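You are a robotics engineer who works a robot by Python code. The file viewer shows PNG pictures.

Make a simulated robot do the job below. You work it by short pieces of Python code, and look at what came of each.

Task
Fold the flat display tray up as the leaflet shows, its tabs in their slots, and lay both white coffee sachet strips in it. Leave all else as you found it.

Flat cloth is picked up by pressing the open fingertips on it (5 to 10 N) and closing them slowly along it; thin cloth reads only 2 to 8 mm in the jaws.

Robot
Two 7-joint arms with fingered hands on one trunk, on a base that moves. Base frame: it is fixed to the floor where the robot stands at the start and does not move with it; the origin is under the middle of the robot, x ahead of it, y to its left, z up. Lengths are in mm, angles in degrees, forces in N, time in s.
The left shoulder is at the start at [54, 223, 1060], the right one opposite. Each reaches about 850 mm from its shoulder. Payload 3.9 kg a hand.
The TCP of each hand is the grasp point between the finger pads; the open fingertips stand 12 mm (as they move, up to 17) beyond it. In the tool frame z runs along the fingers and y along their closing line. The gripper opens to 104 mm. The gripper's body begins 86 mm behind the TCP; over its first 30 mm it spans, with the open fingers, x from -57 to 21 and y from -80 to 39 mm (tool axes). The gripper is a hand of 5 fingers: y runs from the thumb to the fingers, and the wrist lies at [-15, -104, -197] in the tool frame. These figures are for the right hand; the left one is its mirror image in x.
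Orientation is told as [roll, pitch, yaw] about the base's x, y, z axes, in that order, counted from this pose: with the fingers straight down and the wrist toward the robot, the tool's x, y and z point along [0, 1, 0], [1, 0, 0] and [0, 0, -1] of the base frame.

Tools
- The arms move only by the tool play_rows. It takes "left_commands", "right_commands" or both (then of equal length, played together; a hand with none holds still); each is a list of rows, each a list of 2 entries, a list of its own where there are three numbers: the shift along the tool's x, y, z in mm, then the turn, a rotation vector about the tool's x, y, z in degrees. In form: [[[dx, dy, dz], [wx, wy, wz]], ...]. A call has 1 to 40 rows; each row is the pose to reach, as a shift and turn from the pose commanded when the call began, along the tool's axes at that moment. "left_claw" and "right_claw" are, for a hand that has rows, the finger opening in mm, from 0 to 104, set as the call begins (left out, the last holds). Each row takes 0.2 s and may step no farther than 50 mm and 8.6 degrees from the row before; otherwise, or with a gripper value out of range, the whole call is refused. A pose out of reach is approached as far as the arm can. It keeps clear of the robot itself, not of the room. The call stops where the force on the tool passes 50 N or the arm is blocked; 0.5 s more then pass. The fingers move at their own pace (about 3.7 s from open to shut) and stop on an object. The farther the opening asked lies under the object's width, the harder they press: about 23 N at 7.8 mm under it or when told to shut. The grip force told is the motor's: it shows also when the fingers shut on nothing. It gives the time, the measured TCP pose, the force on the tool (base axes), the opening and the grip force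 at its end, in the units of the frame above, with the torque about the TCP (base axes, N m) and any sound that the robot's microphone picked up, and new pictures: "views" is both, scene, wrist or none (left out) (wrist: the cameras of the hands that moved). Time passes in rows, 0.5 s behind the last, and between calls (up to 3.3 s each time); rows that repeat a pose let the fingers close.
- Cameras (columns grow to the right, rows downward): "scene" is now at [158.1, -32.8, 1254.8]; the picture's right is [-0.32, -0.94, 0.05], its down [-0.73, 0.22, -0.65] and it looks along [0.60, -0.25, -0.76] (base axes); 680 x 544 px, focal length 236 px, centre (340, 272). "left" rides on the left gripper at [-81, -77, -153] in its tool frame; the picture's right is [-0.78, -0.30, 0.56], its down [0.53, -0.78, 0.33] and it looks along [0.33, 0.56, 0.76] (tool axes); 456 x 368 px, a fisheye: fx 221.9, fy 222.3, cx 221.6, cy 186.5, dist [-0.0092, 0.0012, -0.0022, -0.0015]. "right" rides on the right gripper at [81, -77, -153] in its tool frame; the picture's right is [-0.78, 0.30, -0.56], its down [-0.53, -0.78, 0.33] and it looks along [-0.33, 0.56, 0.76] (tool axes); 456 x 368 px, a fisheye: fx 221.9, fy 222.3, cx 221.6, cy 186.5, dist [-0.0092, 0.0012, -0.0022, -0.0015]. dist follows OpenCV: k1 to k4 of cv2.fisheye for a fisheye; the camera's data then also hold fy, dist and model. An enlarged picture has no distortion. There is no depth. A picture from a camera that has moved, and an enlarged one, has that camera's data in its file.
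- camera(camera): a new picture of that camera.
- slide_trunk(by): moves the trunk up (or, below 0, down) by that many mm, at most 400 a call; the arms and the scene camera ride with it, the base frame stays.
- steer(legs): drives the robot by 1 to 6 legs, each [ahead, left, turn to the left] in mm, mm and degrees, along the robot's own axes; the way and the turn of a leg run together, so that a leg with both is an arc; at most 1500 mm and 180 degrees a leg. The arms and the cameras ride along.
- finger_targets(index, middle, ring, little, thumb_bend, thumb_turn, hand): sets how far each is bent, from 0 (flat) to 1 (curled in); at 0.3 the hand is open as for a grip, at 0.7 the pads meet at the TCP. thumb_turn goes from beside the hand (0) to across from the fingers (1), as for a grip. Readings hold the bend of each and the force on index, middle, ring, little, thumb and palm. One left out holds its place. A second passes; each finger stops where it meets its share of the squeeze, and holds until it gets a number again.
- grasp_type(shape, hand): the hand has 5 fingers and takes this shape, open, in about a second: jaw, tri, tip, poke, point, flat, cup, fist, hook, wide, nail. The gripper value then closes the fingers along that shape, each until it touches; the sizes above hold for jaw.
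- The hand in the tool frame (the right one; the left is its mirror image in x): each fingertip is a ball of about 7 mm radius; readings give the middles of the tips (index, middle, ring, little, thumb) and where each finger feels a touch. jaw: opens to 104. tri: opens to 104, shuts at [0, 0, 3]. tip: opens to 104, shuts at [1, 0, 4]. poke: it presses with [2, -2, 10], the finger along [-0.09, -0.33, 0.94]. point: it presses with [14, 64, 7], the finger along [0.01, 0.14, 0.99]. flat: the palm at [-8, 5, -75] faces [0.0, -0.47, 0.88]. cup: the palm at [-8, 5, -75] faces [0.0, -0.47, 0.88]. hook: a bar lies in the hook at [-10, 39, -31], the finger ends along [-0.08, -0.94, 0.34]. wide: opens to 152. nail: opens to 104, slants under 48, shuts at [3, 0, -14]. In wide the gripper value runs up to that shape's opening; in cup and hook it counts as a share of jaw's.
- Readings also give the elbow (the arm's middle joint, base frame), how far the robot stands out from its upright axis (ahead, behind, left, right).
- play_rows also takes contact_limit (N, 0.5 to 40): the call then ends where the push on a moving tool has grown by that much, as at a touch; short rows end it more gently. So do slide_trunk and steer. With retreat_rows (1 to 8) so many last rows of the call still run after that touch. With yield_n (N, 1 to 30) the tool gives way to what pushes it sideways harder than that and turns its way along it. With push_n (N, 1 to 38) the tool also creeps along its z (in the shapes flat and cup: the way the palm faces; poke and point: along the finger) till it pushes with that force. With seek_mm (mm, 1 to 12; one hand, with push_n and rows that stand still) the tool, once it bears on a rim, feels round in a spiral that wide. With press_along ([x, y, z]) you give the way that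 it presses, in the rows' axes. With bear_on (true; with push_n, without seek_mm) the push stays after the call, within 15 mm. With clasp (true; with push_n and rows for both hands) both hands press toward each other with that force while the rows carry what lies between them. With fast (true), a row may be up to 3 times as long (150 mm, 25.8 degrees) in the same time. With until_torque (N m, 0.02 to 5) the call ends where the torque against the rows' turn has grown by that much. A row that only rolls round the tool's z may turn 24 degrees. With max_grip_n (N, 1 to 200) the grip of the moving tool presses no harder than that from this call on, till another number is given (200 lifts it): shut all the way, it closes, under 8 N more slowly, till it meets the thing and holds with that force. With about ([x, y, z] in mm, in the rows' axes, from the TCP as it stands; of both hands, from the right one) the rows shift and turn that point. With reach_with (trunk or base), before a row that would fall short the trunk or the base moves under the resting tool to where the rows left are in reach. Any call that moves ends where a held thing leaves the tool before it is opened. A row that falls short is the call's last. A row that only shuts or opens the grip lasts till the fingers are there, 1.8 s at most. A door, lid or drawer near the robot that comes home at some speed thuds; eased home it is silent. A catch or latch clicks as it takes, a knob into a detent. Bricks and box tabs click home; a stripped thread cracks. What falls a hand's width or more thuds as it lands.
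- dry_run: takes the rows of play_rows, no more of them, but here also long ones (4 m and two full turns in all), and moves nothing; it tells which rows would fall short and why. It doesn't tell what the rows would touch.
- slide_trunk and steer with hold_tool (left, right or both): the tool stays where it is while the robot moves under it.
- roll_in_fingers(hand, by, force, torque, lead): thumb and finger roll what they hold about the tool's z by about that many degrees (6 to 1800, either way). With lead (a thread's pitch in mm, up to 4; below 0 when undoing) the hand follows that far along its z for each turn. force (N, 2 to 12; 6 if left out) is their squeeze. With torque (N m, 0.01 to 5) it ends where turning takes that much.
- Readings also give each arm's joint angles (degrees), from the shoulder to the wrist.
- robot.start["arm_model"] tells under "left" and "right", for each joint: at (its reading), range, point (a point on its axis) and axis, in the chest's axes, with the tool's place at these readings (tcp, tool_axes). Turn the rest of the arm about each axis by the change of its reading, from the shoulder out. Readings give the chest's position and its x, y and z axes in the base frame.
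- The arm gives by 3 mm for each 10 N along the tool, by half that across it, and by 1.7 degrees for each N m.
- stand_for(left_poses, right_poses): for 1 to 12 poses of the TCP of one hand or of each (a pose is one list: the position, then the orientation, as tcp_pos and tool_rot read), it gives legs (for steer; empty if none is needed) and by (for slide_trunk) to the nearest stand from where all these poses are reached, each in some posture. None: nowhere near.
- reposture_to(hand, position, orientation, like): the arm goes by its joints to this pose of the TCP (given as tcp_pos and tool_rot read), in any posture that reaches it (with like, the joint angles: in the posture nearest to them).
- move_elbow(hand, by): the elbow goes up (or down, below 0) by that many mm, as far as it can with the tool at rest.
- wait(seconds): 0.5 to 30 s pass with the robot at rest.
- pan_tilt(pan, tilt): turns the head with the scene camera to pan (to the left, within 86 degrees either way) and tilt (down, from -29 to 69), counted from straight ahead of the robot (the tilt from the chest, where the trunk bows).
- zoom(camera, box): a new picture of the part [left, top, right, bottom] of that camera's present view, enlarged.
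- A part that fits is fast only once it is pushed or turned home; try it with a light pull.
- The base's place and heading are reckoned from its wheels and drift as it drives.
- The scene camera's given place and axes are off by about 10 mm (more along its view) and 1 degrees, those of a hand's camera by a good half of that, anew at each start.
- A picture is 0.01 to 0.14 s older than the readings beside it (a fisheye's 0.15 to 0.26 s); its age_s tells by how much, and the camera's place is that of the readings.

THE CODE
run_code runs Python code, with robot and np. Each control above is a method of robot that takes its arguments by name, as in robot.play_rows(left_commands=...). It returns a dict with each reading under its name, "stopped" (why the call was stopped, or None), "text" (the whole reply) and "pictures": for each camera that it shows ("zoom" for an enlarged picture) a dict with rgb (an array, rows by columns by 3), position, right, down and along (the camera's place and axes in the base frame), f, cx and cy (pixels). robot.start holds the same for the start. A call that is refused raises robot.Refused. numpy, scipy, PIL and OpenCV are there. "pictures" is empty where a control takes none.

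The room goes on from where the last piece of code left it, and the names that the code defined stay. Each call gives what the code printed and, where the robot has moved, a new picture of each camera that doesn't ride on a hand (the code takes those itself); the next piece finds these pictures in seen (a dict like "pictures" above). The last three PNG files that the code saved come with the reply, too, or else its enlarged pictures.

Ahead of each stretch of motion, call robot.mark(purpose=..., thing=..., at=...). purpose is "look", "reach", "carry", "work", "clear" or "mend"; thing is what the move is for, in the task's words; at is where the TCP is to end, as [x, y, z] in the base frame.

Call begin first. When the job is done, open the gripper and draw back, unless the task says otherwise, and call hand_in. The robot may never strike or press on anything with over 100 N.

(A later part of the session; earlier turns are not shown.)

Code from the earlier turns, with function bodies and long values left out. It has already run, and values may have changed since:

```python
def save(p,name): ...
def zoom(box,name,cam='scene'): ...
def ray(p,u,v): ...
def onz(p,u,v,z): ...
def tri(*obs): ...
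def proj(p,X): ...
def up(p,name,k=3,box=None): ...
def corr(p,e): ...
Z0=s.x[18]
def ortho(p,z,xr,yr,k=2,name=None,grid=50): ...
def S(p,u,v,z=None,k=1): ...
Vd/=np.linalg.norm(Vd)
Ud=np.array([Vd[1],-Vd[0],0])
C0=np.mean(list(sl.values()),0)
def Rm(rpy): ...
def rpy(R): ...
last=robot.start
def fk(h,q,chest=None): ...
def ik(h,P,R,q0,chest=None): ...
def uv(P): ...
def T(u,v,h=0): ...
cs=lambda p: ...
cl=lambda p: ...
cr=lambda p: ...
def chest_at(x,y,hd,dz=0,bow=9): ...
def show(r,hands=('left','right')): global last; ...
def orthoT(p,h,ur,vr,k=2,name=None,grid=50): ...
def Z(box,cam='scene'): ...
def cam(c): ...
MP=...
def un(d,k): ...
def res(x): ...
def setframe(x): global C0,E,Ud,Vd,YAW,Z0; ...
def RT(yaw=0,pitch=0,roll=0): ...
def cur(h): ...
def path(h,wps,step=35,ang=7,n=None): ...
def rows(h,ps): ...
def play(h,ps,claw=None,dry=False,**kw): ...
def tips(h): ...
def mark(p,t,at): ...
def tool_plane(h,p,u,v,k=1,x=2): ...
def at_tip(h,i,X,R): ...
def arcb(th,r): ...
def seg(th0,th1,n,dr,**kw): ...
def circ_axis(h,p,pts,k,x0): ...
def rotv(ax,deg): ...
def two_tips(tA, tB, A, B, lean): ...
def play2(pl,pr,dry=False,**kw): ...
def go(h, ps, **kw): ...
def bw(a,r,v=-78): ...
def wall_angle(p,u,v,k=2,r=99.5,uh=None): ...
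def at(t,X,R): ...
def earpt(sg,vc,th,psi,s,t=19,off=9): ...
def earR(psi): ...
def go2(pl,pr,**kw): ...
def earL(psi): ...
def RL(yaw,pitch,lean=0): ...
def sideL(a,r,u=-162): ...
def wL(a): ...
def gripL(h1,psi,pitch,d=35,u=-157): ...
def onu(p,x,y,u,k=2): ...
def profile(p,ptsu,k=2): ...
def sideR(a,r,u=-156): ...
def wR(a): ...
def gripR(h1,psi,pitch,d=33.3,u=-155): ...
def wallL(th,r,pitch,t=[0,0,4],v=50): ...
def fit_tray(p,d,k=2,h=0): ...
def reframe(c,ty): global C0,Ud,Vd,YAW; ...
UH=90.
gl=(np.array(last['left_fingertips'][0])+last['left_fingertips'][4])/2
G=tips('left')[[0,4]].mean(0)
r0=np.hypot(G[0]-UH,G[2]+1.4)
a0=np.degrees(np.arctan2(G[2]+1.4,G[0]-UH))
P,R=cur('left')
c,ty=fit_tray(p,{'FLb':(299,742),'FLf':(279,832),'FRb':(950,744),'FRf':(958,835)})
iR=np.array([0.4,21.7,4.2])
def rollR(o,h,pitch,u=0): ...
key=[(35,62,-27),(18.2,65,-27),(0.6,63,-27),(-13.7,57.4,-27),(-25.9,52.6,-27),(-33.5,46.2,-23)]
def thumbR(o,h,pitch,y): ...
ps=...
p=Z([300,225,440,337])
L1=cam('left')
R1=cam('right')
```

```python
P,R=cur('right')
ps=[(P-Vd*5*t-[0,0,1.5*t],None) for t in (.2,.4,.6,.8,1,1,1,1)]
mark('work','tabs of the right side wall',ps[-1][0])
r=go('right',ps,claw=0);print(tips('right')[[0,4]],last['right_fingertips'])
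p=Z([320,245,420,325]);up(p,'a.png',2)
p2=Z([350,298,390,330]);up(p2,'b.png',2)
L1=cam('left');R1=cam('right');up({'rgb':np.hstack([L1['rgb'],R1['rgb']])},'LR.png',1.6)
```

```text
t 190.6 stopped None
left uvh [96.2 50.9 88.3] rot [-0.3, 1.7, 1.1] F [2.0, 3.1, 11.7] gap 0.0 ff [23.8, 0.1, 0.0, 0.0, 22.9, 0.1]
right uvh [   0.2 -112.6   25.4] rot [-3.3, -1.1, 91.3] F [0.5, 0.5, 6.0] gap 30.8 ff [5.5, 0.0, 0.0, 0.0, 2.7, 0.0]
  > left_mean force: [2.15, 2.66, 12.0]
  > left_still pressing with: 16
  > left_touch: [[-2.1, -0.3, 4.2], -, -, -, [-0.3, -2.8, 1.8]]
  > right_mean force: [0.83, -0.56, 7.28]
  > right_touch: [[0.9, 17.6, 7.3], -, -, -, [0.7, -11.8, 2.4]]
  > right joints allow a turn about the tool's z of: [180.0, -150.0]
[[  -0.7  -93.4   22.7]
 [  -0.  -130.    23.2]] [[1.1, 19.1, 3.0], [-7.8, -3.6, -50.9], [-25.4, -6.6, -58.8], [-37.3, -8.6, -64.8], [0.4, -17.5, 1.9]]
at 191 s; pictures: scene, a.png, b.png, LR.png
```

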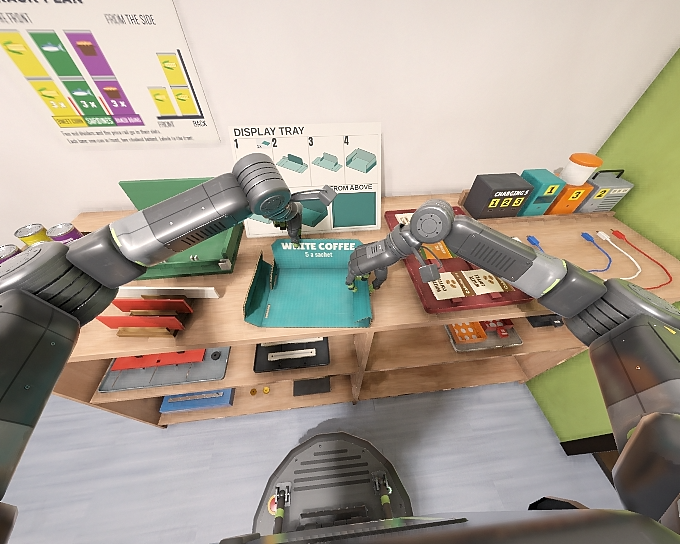

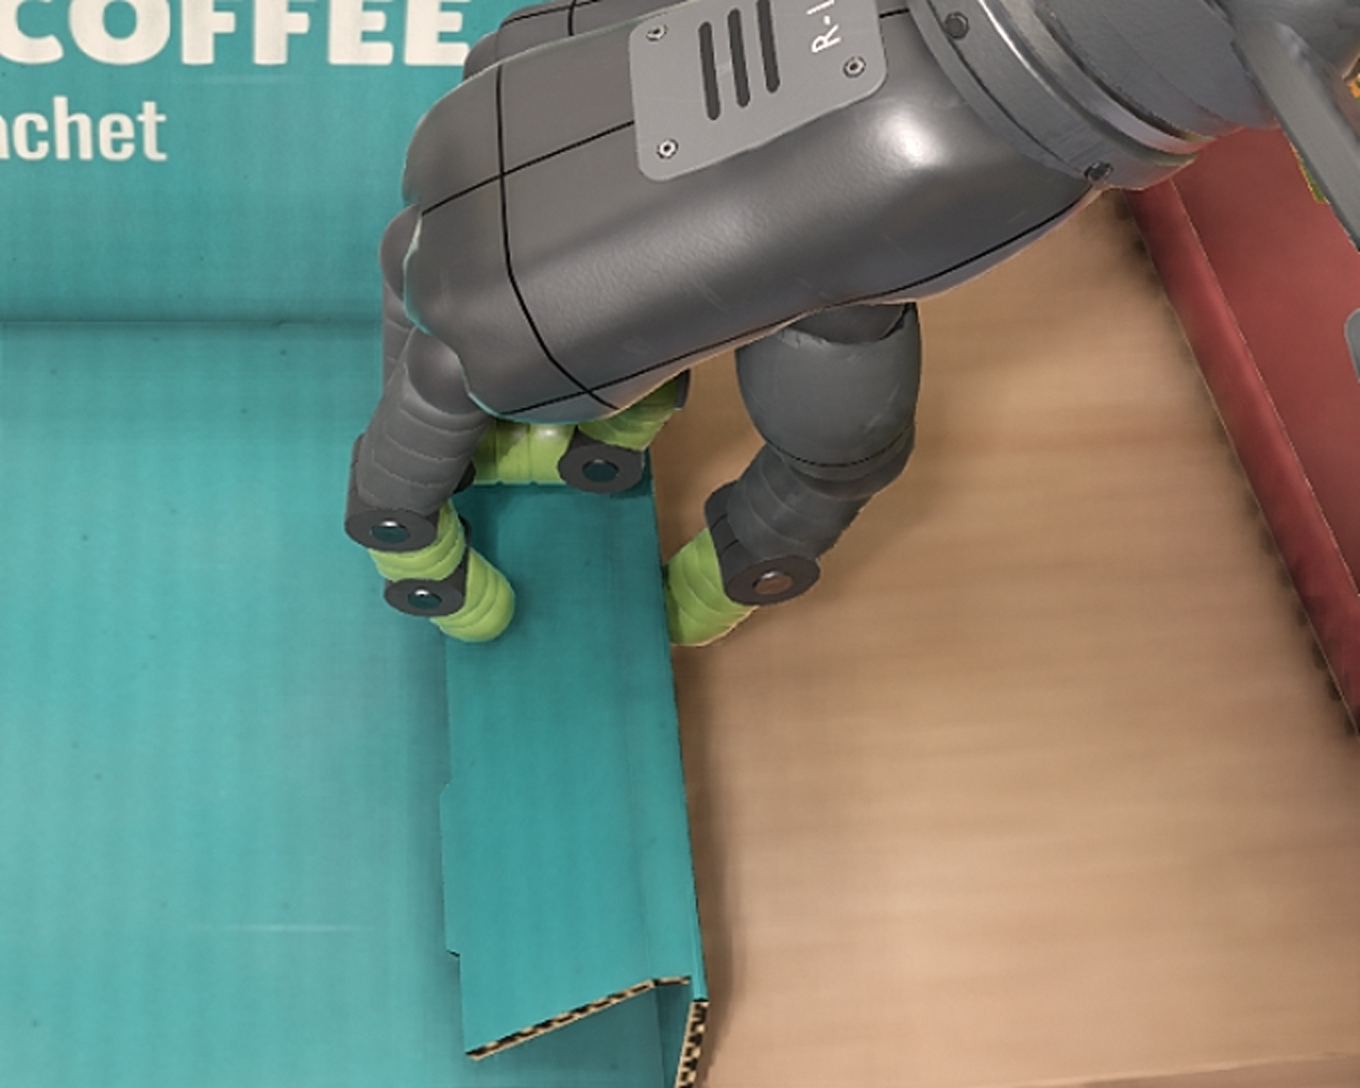

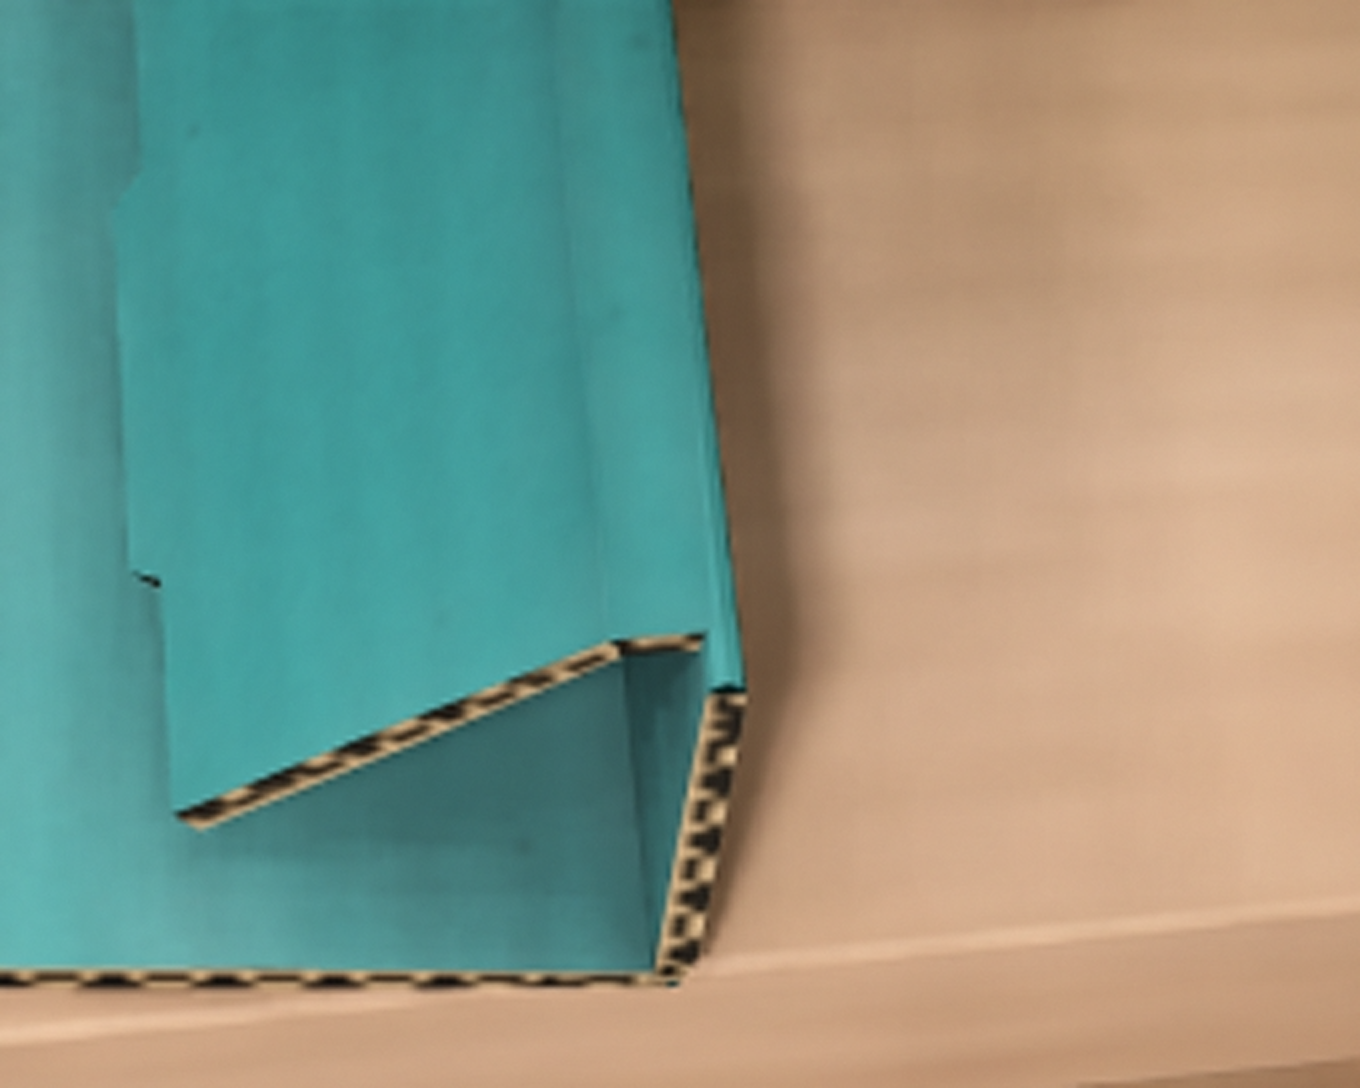

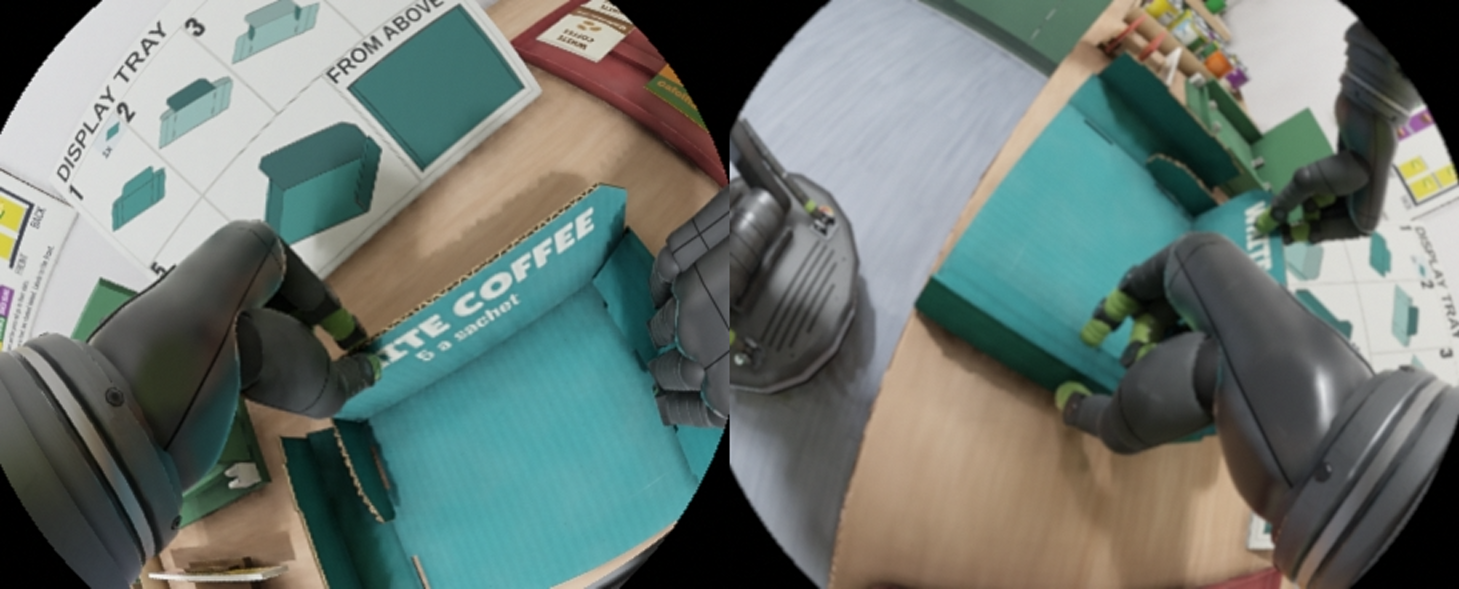

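```python
print(last['right_bend'],last['right_grasp_force'])
show(robot.finger_targets(hand='right',index=.78,thumb_bend=.66));print(tips('right')[[0,4]],last['right_fingertips'],last['right_bend'])
p=Z([320,250,420,330]);up(p,'a.png',2)
```

```text
[0.61, 0.95, 0.98, 0.99, 0.59, 1.0] 5.1
t 191.5 stopped None
left uvh [96.2 50.8 88.3] rot [-0.3, 1.7, 1.1] F [1.1, 3.8, 13.3] gap 0.0 ff [23.4, 0.0, 0.0, 0.0, 23.1, 0.0]
right uvh [   1.6 -112.6   27.3] rot [-3.4, -1.0, 91.1] F [3.1, 0.7, 6.9] gap 20.6 ff [6.1, 0.1, 0.0, 0.0, 5.7, 0.0]
  > left_mean force: [1.29, 2.89, 12.3]
  > left_still pressing with: 16
  > left_touch: [[-1.8, 0.1, 4.2], -, -, -, [0.8, -2.9, 2.3]]
  > right_mean force: [2.08, -0.03, 7.07]
  > right_touch: [[4.4, 14.2, 7.7], -, -, -, [1.2, -12.1, 5.3]]
[[  -0.6  -94.2   23.6]
 [   0.7 -129.7   23.2]] [[2.5, 18.3, 3.9], [-7.8, -3.6, -50.9], [-25.4, -6.6, -58.8], [-37.3, -8.6, -64.8], [1.1, -17.2, 3.8]] [0.62, 0.95, 0.97, 0.99, 0.66, 1.0]
at 192 s; pictures: scene, a.png
```

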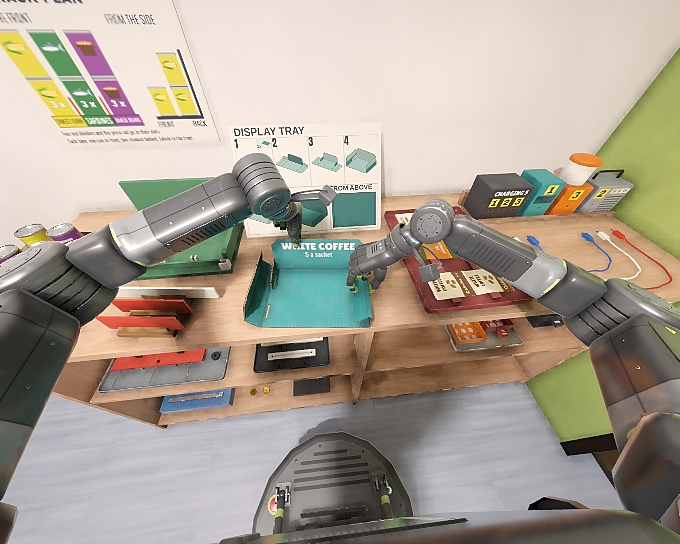

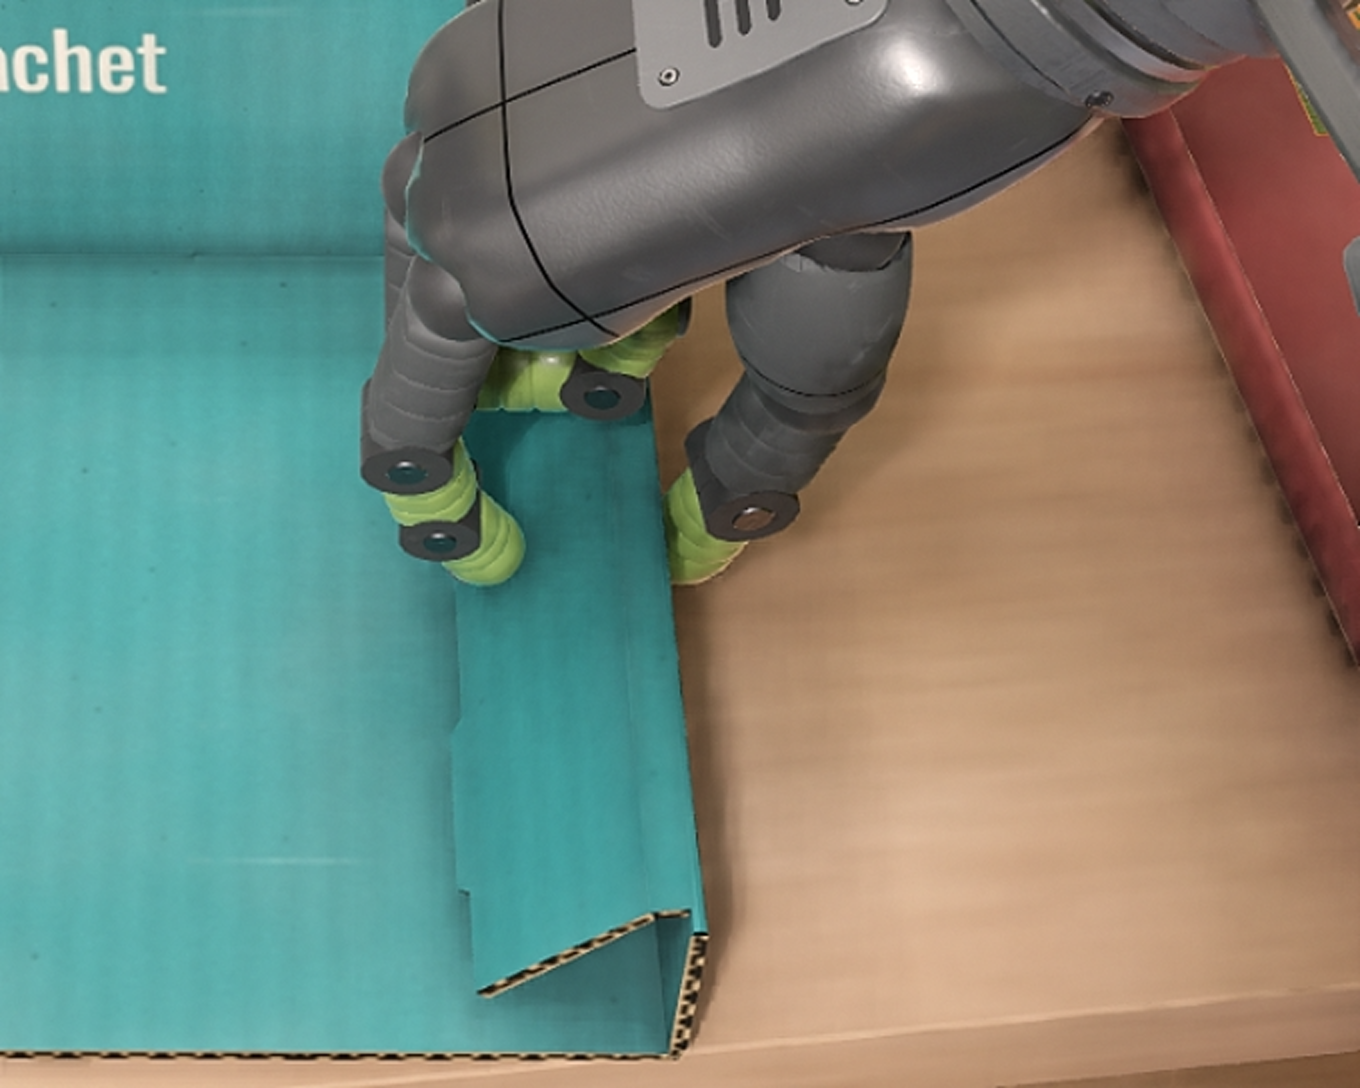

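```python
ti=np.array(last['right_fingertips'][0])
ps=path('right',[at(ti,T(0,-121.8+26,17),RL(90,11,5)),at(ti,T(0,-121.8+22,13.5),RL(90,25,7))],step=3,ang=4)
mark('work','tabs of the right side wall',ps[-1][0])
go('right',ps);print(tips('right')[[0,4]],last['right_fingertips'],last['right_bend'])
p=Z([320,250,420,330]);up(p,'a.png',2)
L1=cam('left');R1=cam('right');up({'rgb':np.hstack([L1['rgb'],R1['rgb']])},'LR.png',1.6)
```

```text
t 193.4 stopped None
left uvh [96.2 50.8 88.2] rot [-0.4, 1.7, 1.0] F [1.0, 1.6, 12.7] gap 0.0 ff [23.6, 0.0, 0.0, 0.0, 22.6, 0.0]
right uvh [  -0.3 -110.6   25.5] rot [-7.3, 23.6, 88.2] F [2.0, 5.4, 8.9] gap 21.4 ff [18.4, 0.0, 0.0, 0.1, 8.9, 0.1]
  > left_still pressing with: 16
  > left_touch: [[-2.0, 0.6, 4.1], -, -, -, [0.5, -2.4, 1.3]]
  > right_touch: [[6.5, 17.0, 10.5], -, -, -, [1.5, -17.8, -8.1]]
  > right joints allow a turn about the tool's z of: [180.0, -90.0]
[[  -2.9  -97.1   16. ]
 [  -0.5 -130.6   28.7]] [[3.7, 16.0, 3.0], [-7.8, -3.6, -50.9], [-25.4, -6.6, -58.8], [-37.3, -8.6, -64.8], [-0.2, -19.6, 5.2]] [0.64, 0.95, 0.97, 0.99, 0.67, 1.0]
at 193 s; pictures: scene, a.png, LR.png
```

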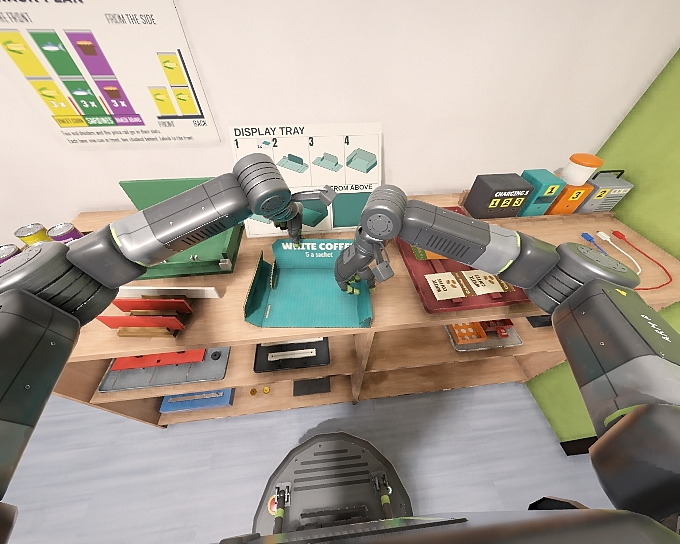

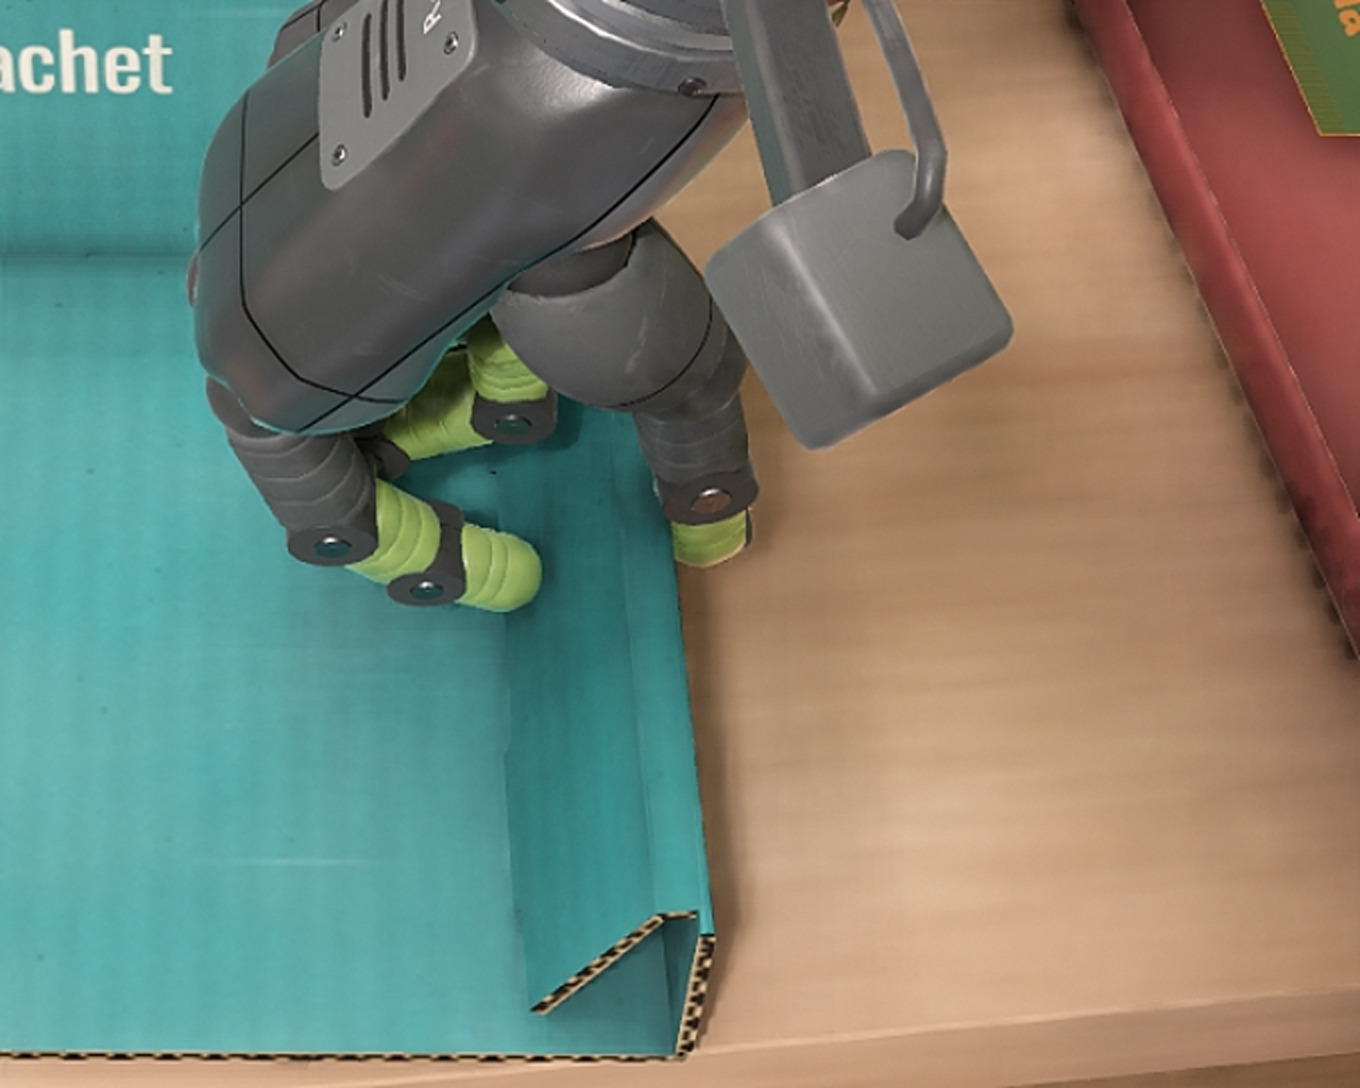

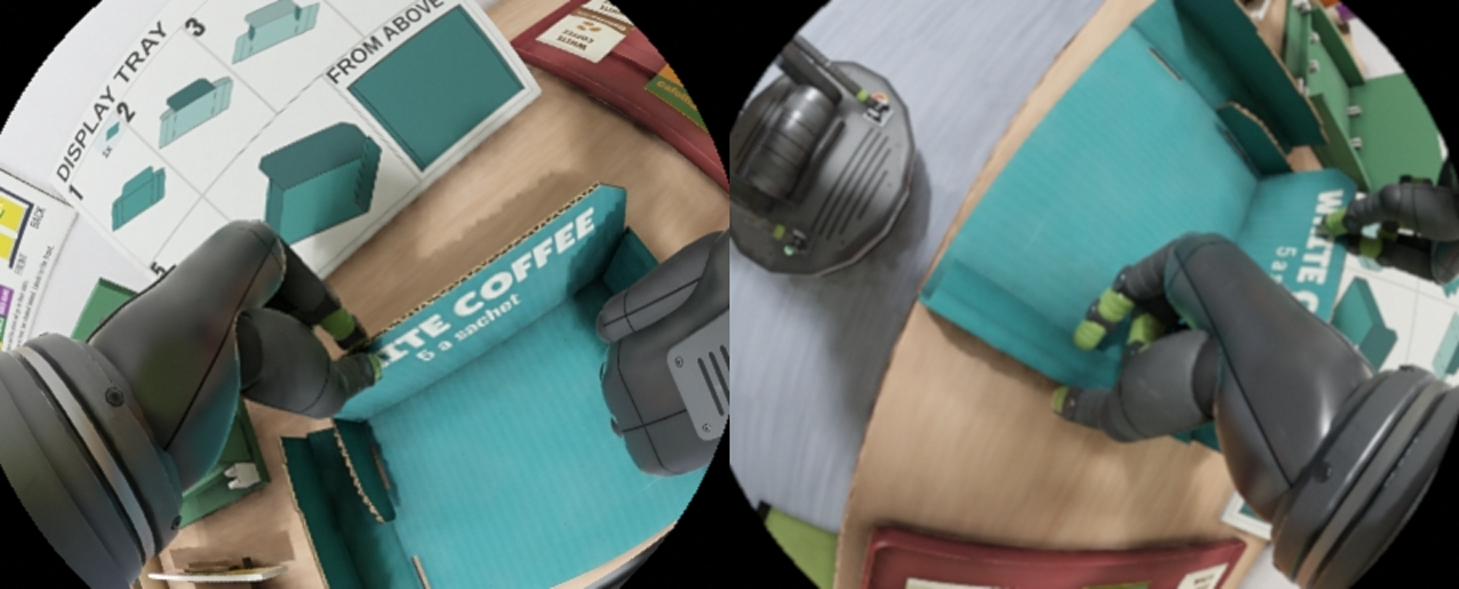

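```python
profile(cs(p),[(686,1054,-89.7),(708,938,-91.3),(662,916,-86.5),(537,1011,-83.7)])
P,R=cur('right')
ps=[(P+np.array([0,0,2.5*t]),None) for t in (.3,.6,1,1,1,1)]
go('right',ps,claw=0,max_grip_n=30);print(tips('right')[[0,4]],last['right_fingertips'],last['right_bend'],last['right_grasp_force'])
p=Z([320,250,420,330]);up(p,'a.png',2)
```

```text
[[ -89.7 -123.9   -1.7]
 [ -91.3 -122.7   38.5]
 [ -86.5 -116.    37. ]
 [ -83.7  -99.2    1.7]]
len [40.3  6.8 39.1] dir [ 88.3 -12.9 -64.5]
t 195.1 stopped None
left uvh [96.2 50.8 88.3] rot [-0.3, 1.6, 0.9] F [2.9, 2.0, 11.4] gap 0.0 ff [24.0, 0.0, 0.1, 0.1, 22.2, 0.0]
right uvh [  -1.6 -113.2   26.5] rot [-6.9, 23.6, 88.6] F [-2.6, 0.7, 4.6] gap 20.3 ff [22.0, 0.1, 0.0, 0.0, 19.8, 0.0]
  > left_mean force: [2.39, 2.3, 11.59]
  > left_still pressing with: 16
  > left_touch: [[-2.4, -0.3, 4.1], -, -, -, [-0.8, -3.1, 2.1]]
  > right_mean force: [-2.01, 0.26, 5.45]
  > right_touch: [[3.0, 20.0, 11.3], -, -, -, [-0.8, -14.5, -5.8]]
  > right joints allow a turn about the tool's z of: [180.0, -90.0]
[[  -1.5  -97.2   16.3]
 [  -0.1 -129.5   29. ]] [[1.0, 18.8, 2.8], [-8.5, -3.8, -54.0], [-24.8, -5.0, -61.4], [-37.9, -6.6, -66.5], [-1.7, -15.8, 4.4]] [0.61, 0.98, 0.99, 1.0, 0.66, 1.0] 16.6
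at 195 s; pictures: scene, a.png
```

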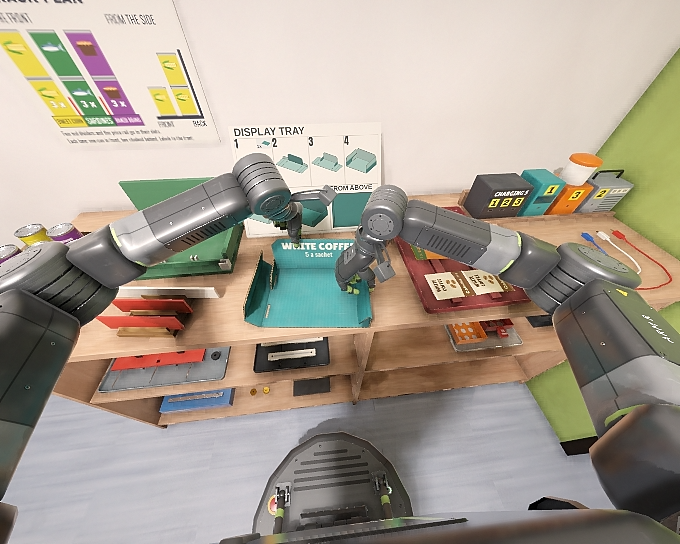

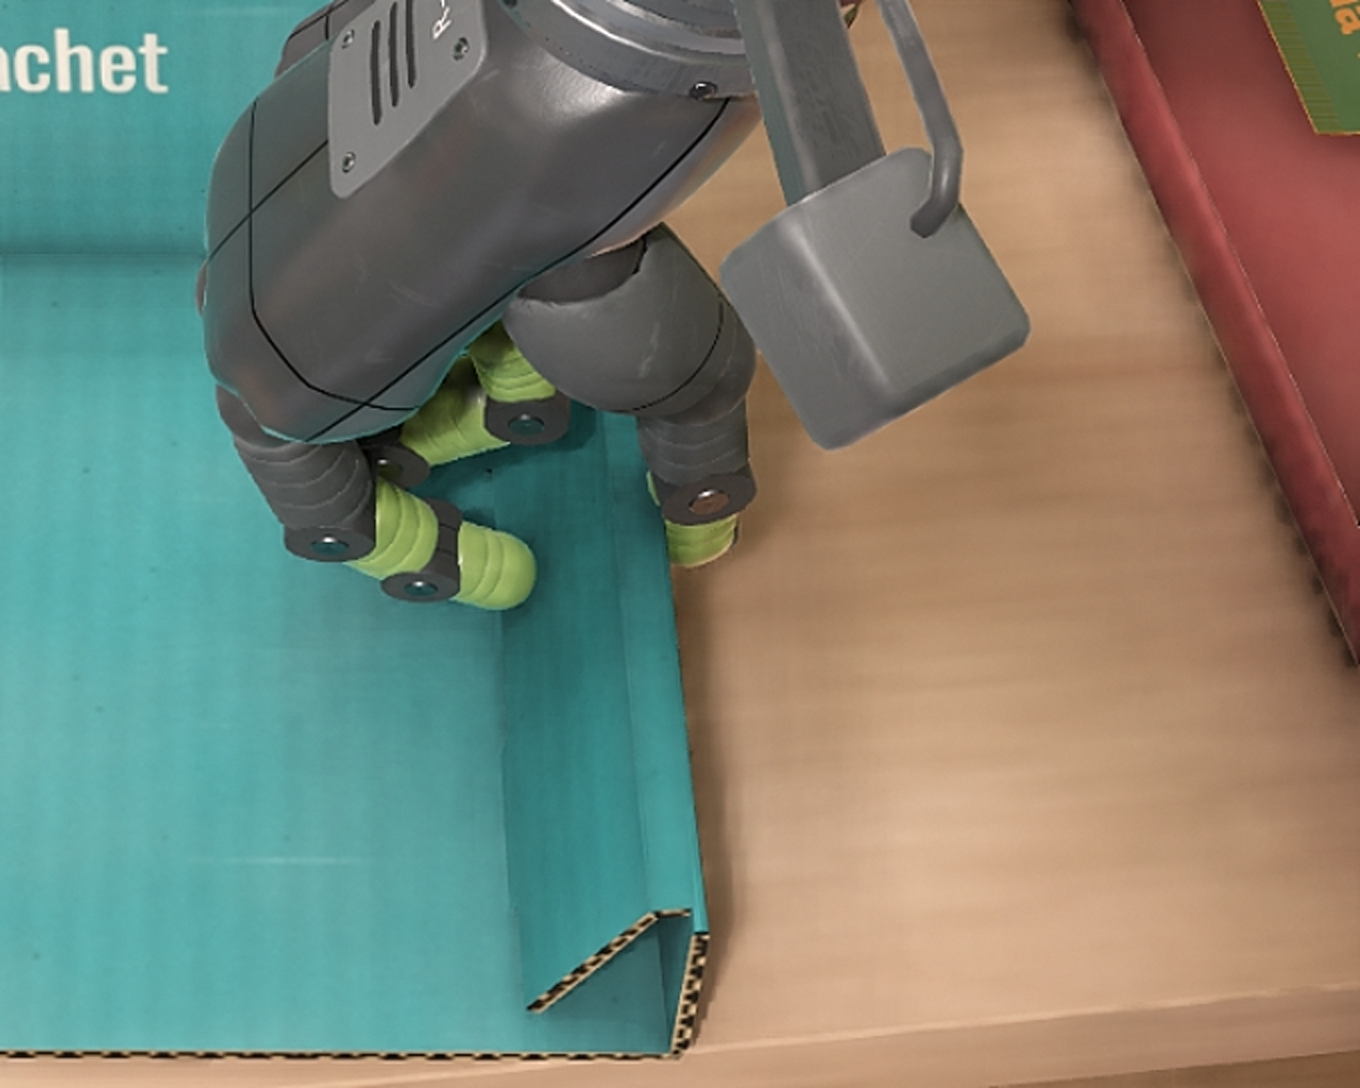

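```python
ti=np.array(last['right_fingertips'][0])
ps=path('right',[at(ti,T(-1,-99,17),RL(90,11,5)),at(ti,T(-1,-101.5,17.5),RL(90,-3,3))],step=3,ang=3.5)
go('right',ps);print(tips('right')[[0,4]],last['right_fingertips'],last['right_bend'],last['right_grasp_force'])
p=Z([320,250,420,330]);up(p,'a.png',2)
L1=cam('left');R1=cam('right');up({'rgb':np.hstack([L1['rgb'],R1['rgb']])},'LR.png',1.6)
```

```text
t 197.3 stopped None
left uvh [96.3 52.5 89.1] rot [-0.3, 1.5, 1.1] F [2.9, 2.9, 11.1] gap 0.0 ff [24.4, 0.0, 0.0, 0.1, 22.1, 0.0]
right uvh [  -0.6 -122.5   23.8] rot [-3.5, -1.8, 91.3] F [-2.6, -3.5, 15.6] gap 18.4 ff [20.7, 0.0, 0.0, 0.0, 24.2, 0.0]
  > left_still pressing with: 16
  > left_touch: [[-2.0, -0.8, 3.8], -, -, -, [0.5, -3.5, 1.4]]
  > right_touch: [[1.8, 14.6, 4.8], -, -, -, [-1.3, -3.5, 2.5]]
  > right joints allow a turn about the tool's z of: [180.0, -150.0]
[[  -1.9 -103.9   20.3]
 [   0.4 -131.1   21.5]] [[1.6, 18.4, 4.0], [-8.3, -2.5, -57.5], [-25.0, -5.1, -66.3], [-37.0, -5.5, -71.1], [-0.8, -8.7, 2.1]] [0.61, 1.0, 1.0, 1.0, 0.67, 1.0] 22.5
at 197 s; pictures: scene, a.png, LR.png
```

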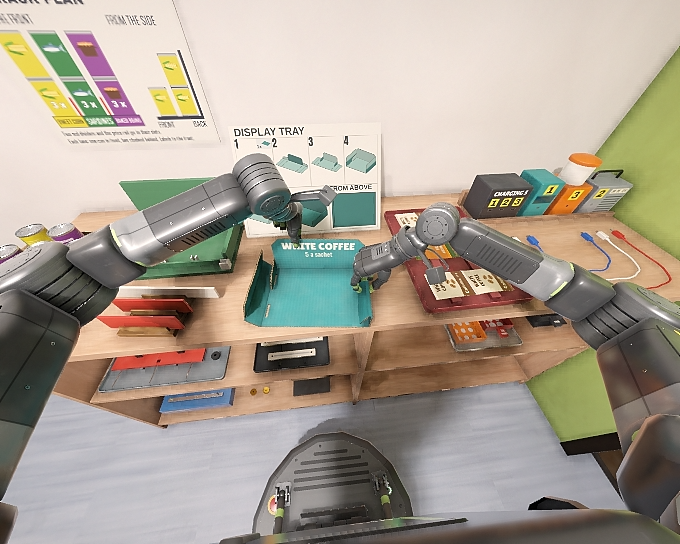

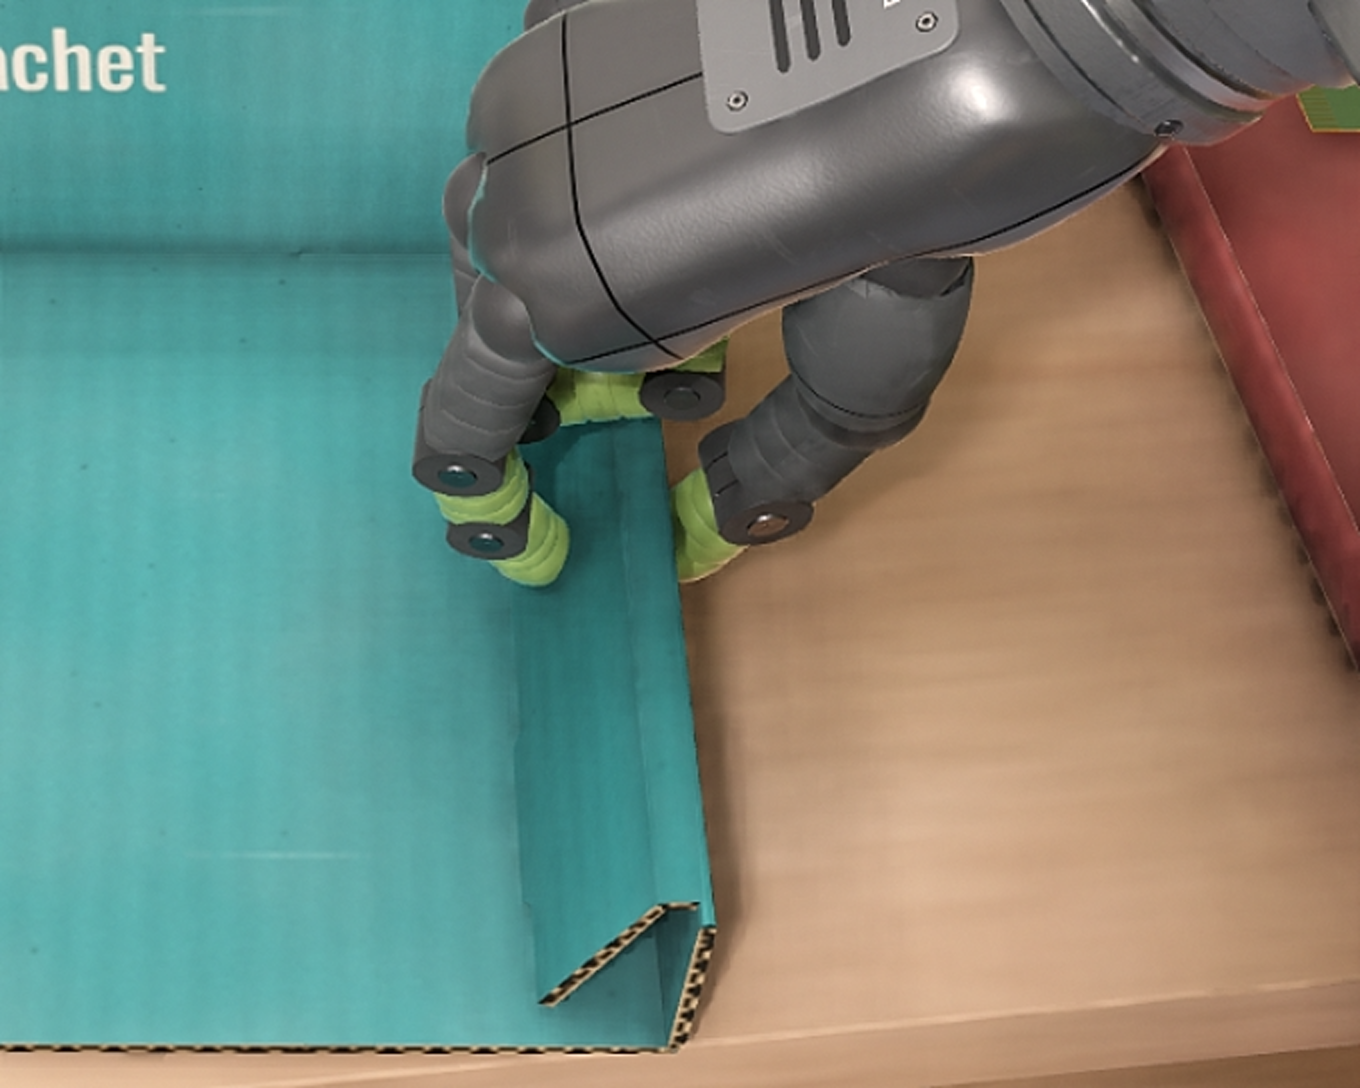

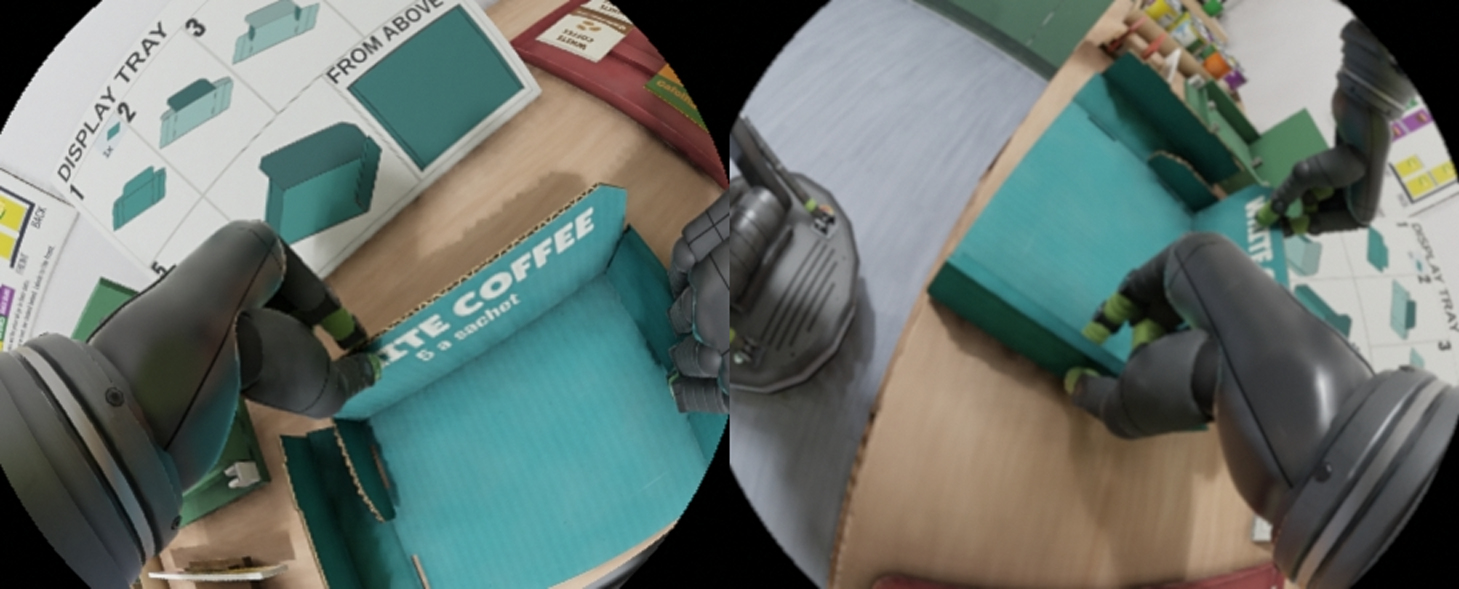

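```python
import inspect
p1=Z([225,195,425,355]); p2=Z([320,250,420,330]); 
print(last['text'])
```

```text
t: 197.3
left_tcp_pos: [660.3, -63.7, 941.0]
left_tool_rot: [-0.3, 1.5, 1.1]
left_wrist_force: [2.9, 2.9, 11.1]
left_still pressing with: 16
left_torque: [0.02, -0.06, 0.0]
left_finger_gap: 0.0
left_grasp_force: 23.1
left_shape: tip
left_bend: [0.7, 1.0, 1.0, 1.0, 0.69, 1.0]
left_finger forces: [24.4, 0.0, 0.0, 0.1, 22.1, 0.0]
left_fingertips: [[-1.6, 3.1, 4.4], [8.9, -2.0, -59.5], [24.7, -5.2, -65.8], [36.2, -5.4, -70.8], [-0.3, -7.9, 2.1]]
left_touch: [[-2.0, -0.8, 3.8], -, -, -, [0.5, -3.5, 1.4]]
left_joint angles: [82.5, 23.7, -73.3, 93.0, 49.4, -84.0, 59.2]
left_elbow: [396.1, 198.9, 1079.4]
right_tcp_pos: [567.2, -240.7, 875.7]
right_tool_rot: [-3.5, -1.8, 91.3]
right_wrist_force: [-2.6, -3.5, 15.6]
right_torque: [0.05, -0.04, -0.09]
right_finger_gap: 18.4
right_grasp_force: 22.5
right_shape: tip
right_bend: [0.61, 1.0, 1.0, 1.0, 0.67, 1.0]
right_finger forces: [20.7, 0.0, 0.0, 0.0, 24.2, 0.0]
right_fingertips: [[1.6, 18.4, 4.0], [-8.3, -2.5, -57.5], [-25.0, -5.1, -66.3], [-37.0, -5.5, -71.1], [-0.8, -8.7, 2.1]]
right_touch: [[1.8, 14.6, 4.8], -, -, -, [-1.3, -3.5, 2.5]]
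right_joint angles: [65.3, 46.7, -63.5, 104.1, 91.7, -64.9, -37.0]
right_elbow: [399.5, -596.4, 1028.5]
right joints allow a turn about the tool's z of: [180.0, -150.0]
trunk travel left (down, up): [-253.0, 138.0]
robot x, y, heading: [105.1, -178.3, 6.8]
stands out: [611.0, 393.0, 409.0, 527.0]
chest position: [93.9, -181.5, 1137.9]
chest axes: [[0.9907, 0.1174, -0.0691], [-0.1177, 0.993, 0.0003], [0.0686, 0.0078, 0.9976]]
head pan, tilt: [-4.9, 44.0]
at 197 s; pictures: 291_zoom.png, 292_zoom.png
```

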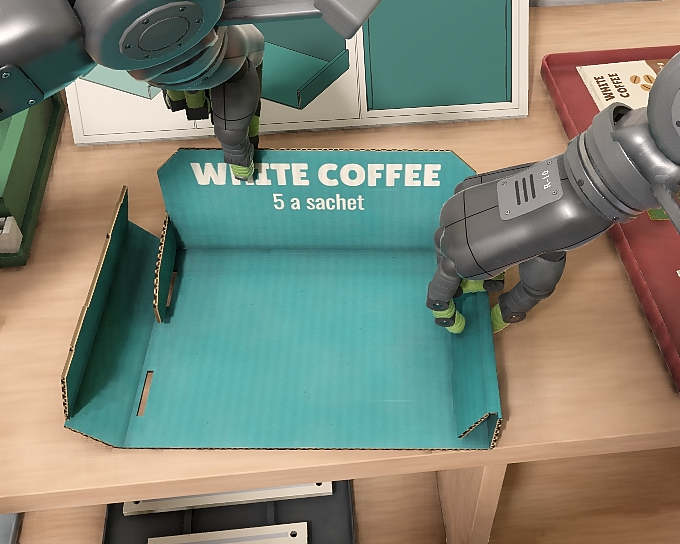

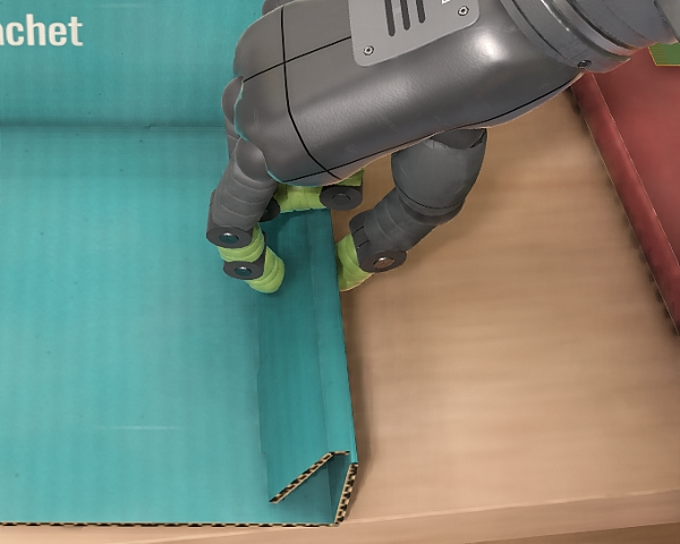

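```python
pp=Z([350,298,390,330]); up(pp,'a.png',2)
up(cam('right'),'b.png',3); up(cam('left'),'c.png',3)
print(tips('right'))
```

```text
[[  -1.9 -103.9   20.3]
 [   4.2 -126.8   81.6]
 [  20.3 -129.7   91.3]
 [  32.  -130.2   96.8]
 [   0.4 -131.1   21.5]]
at 197 s; pictures: a.png, b.png, c.png
```

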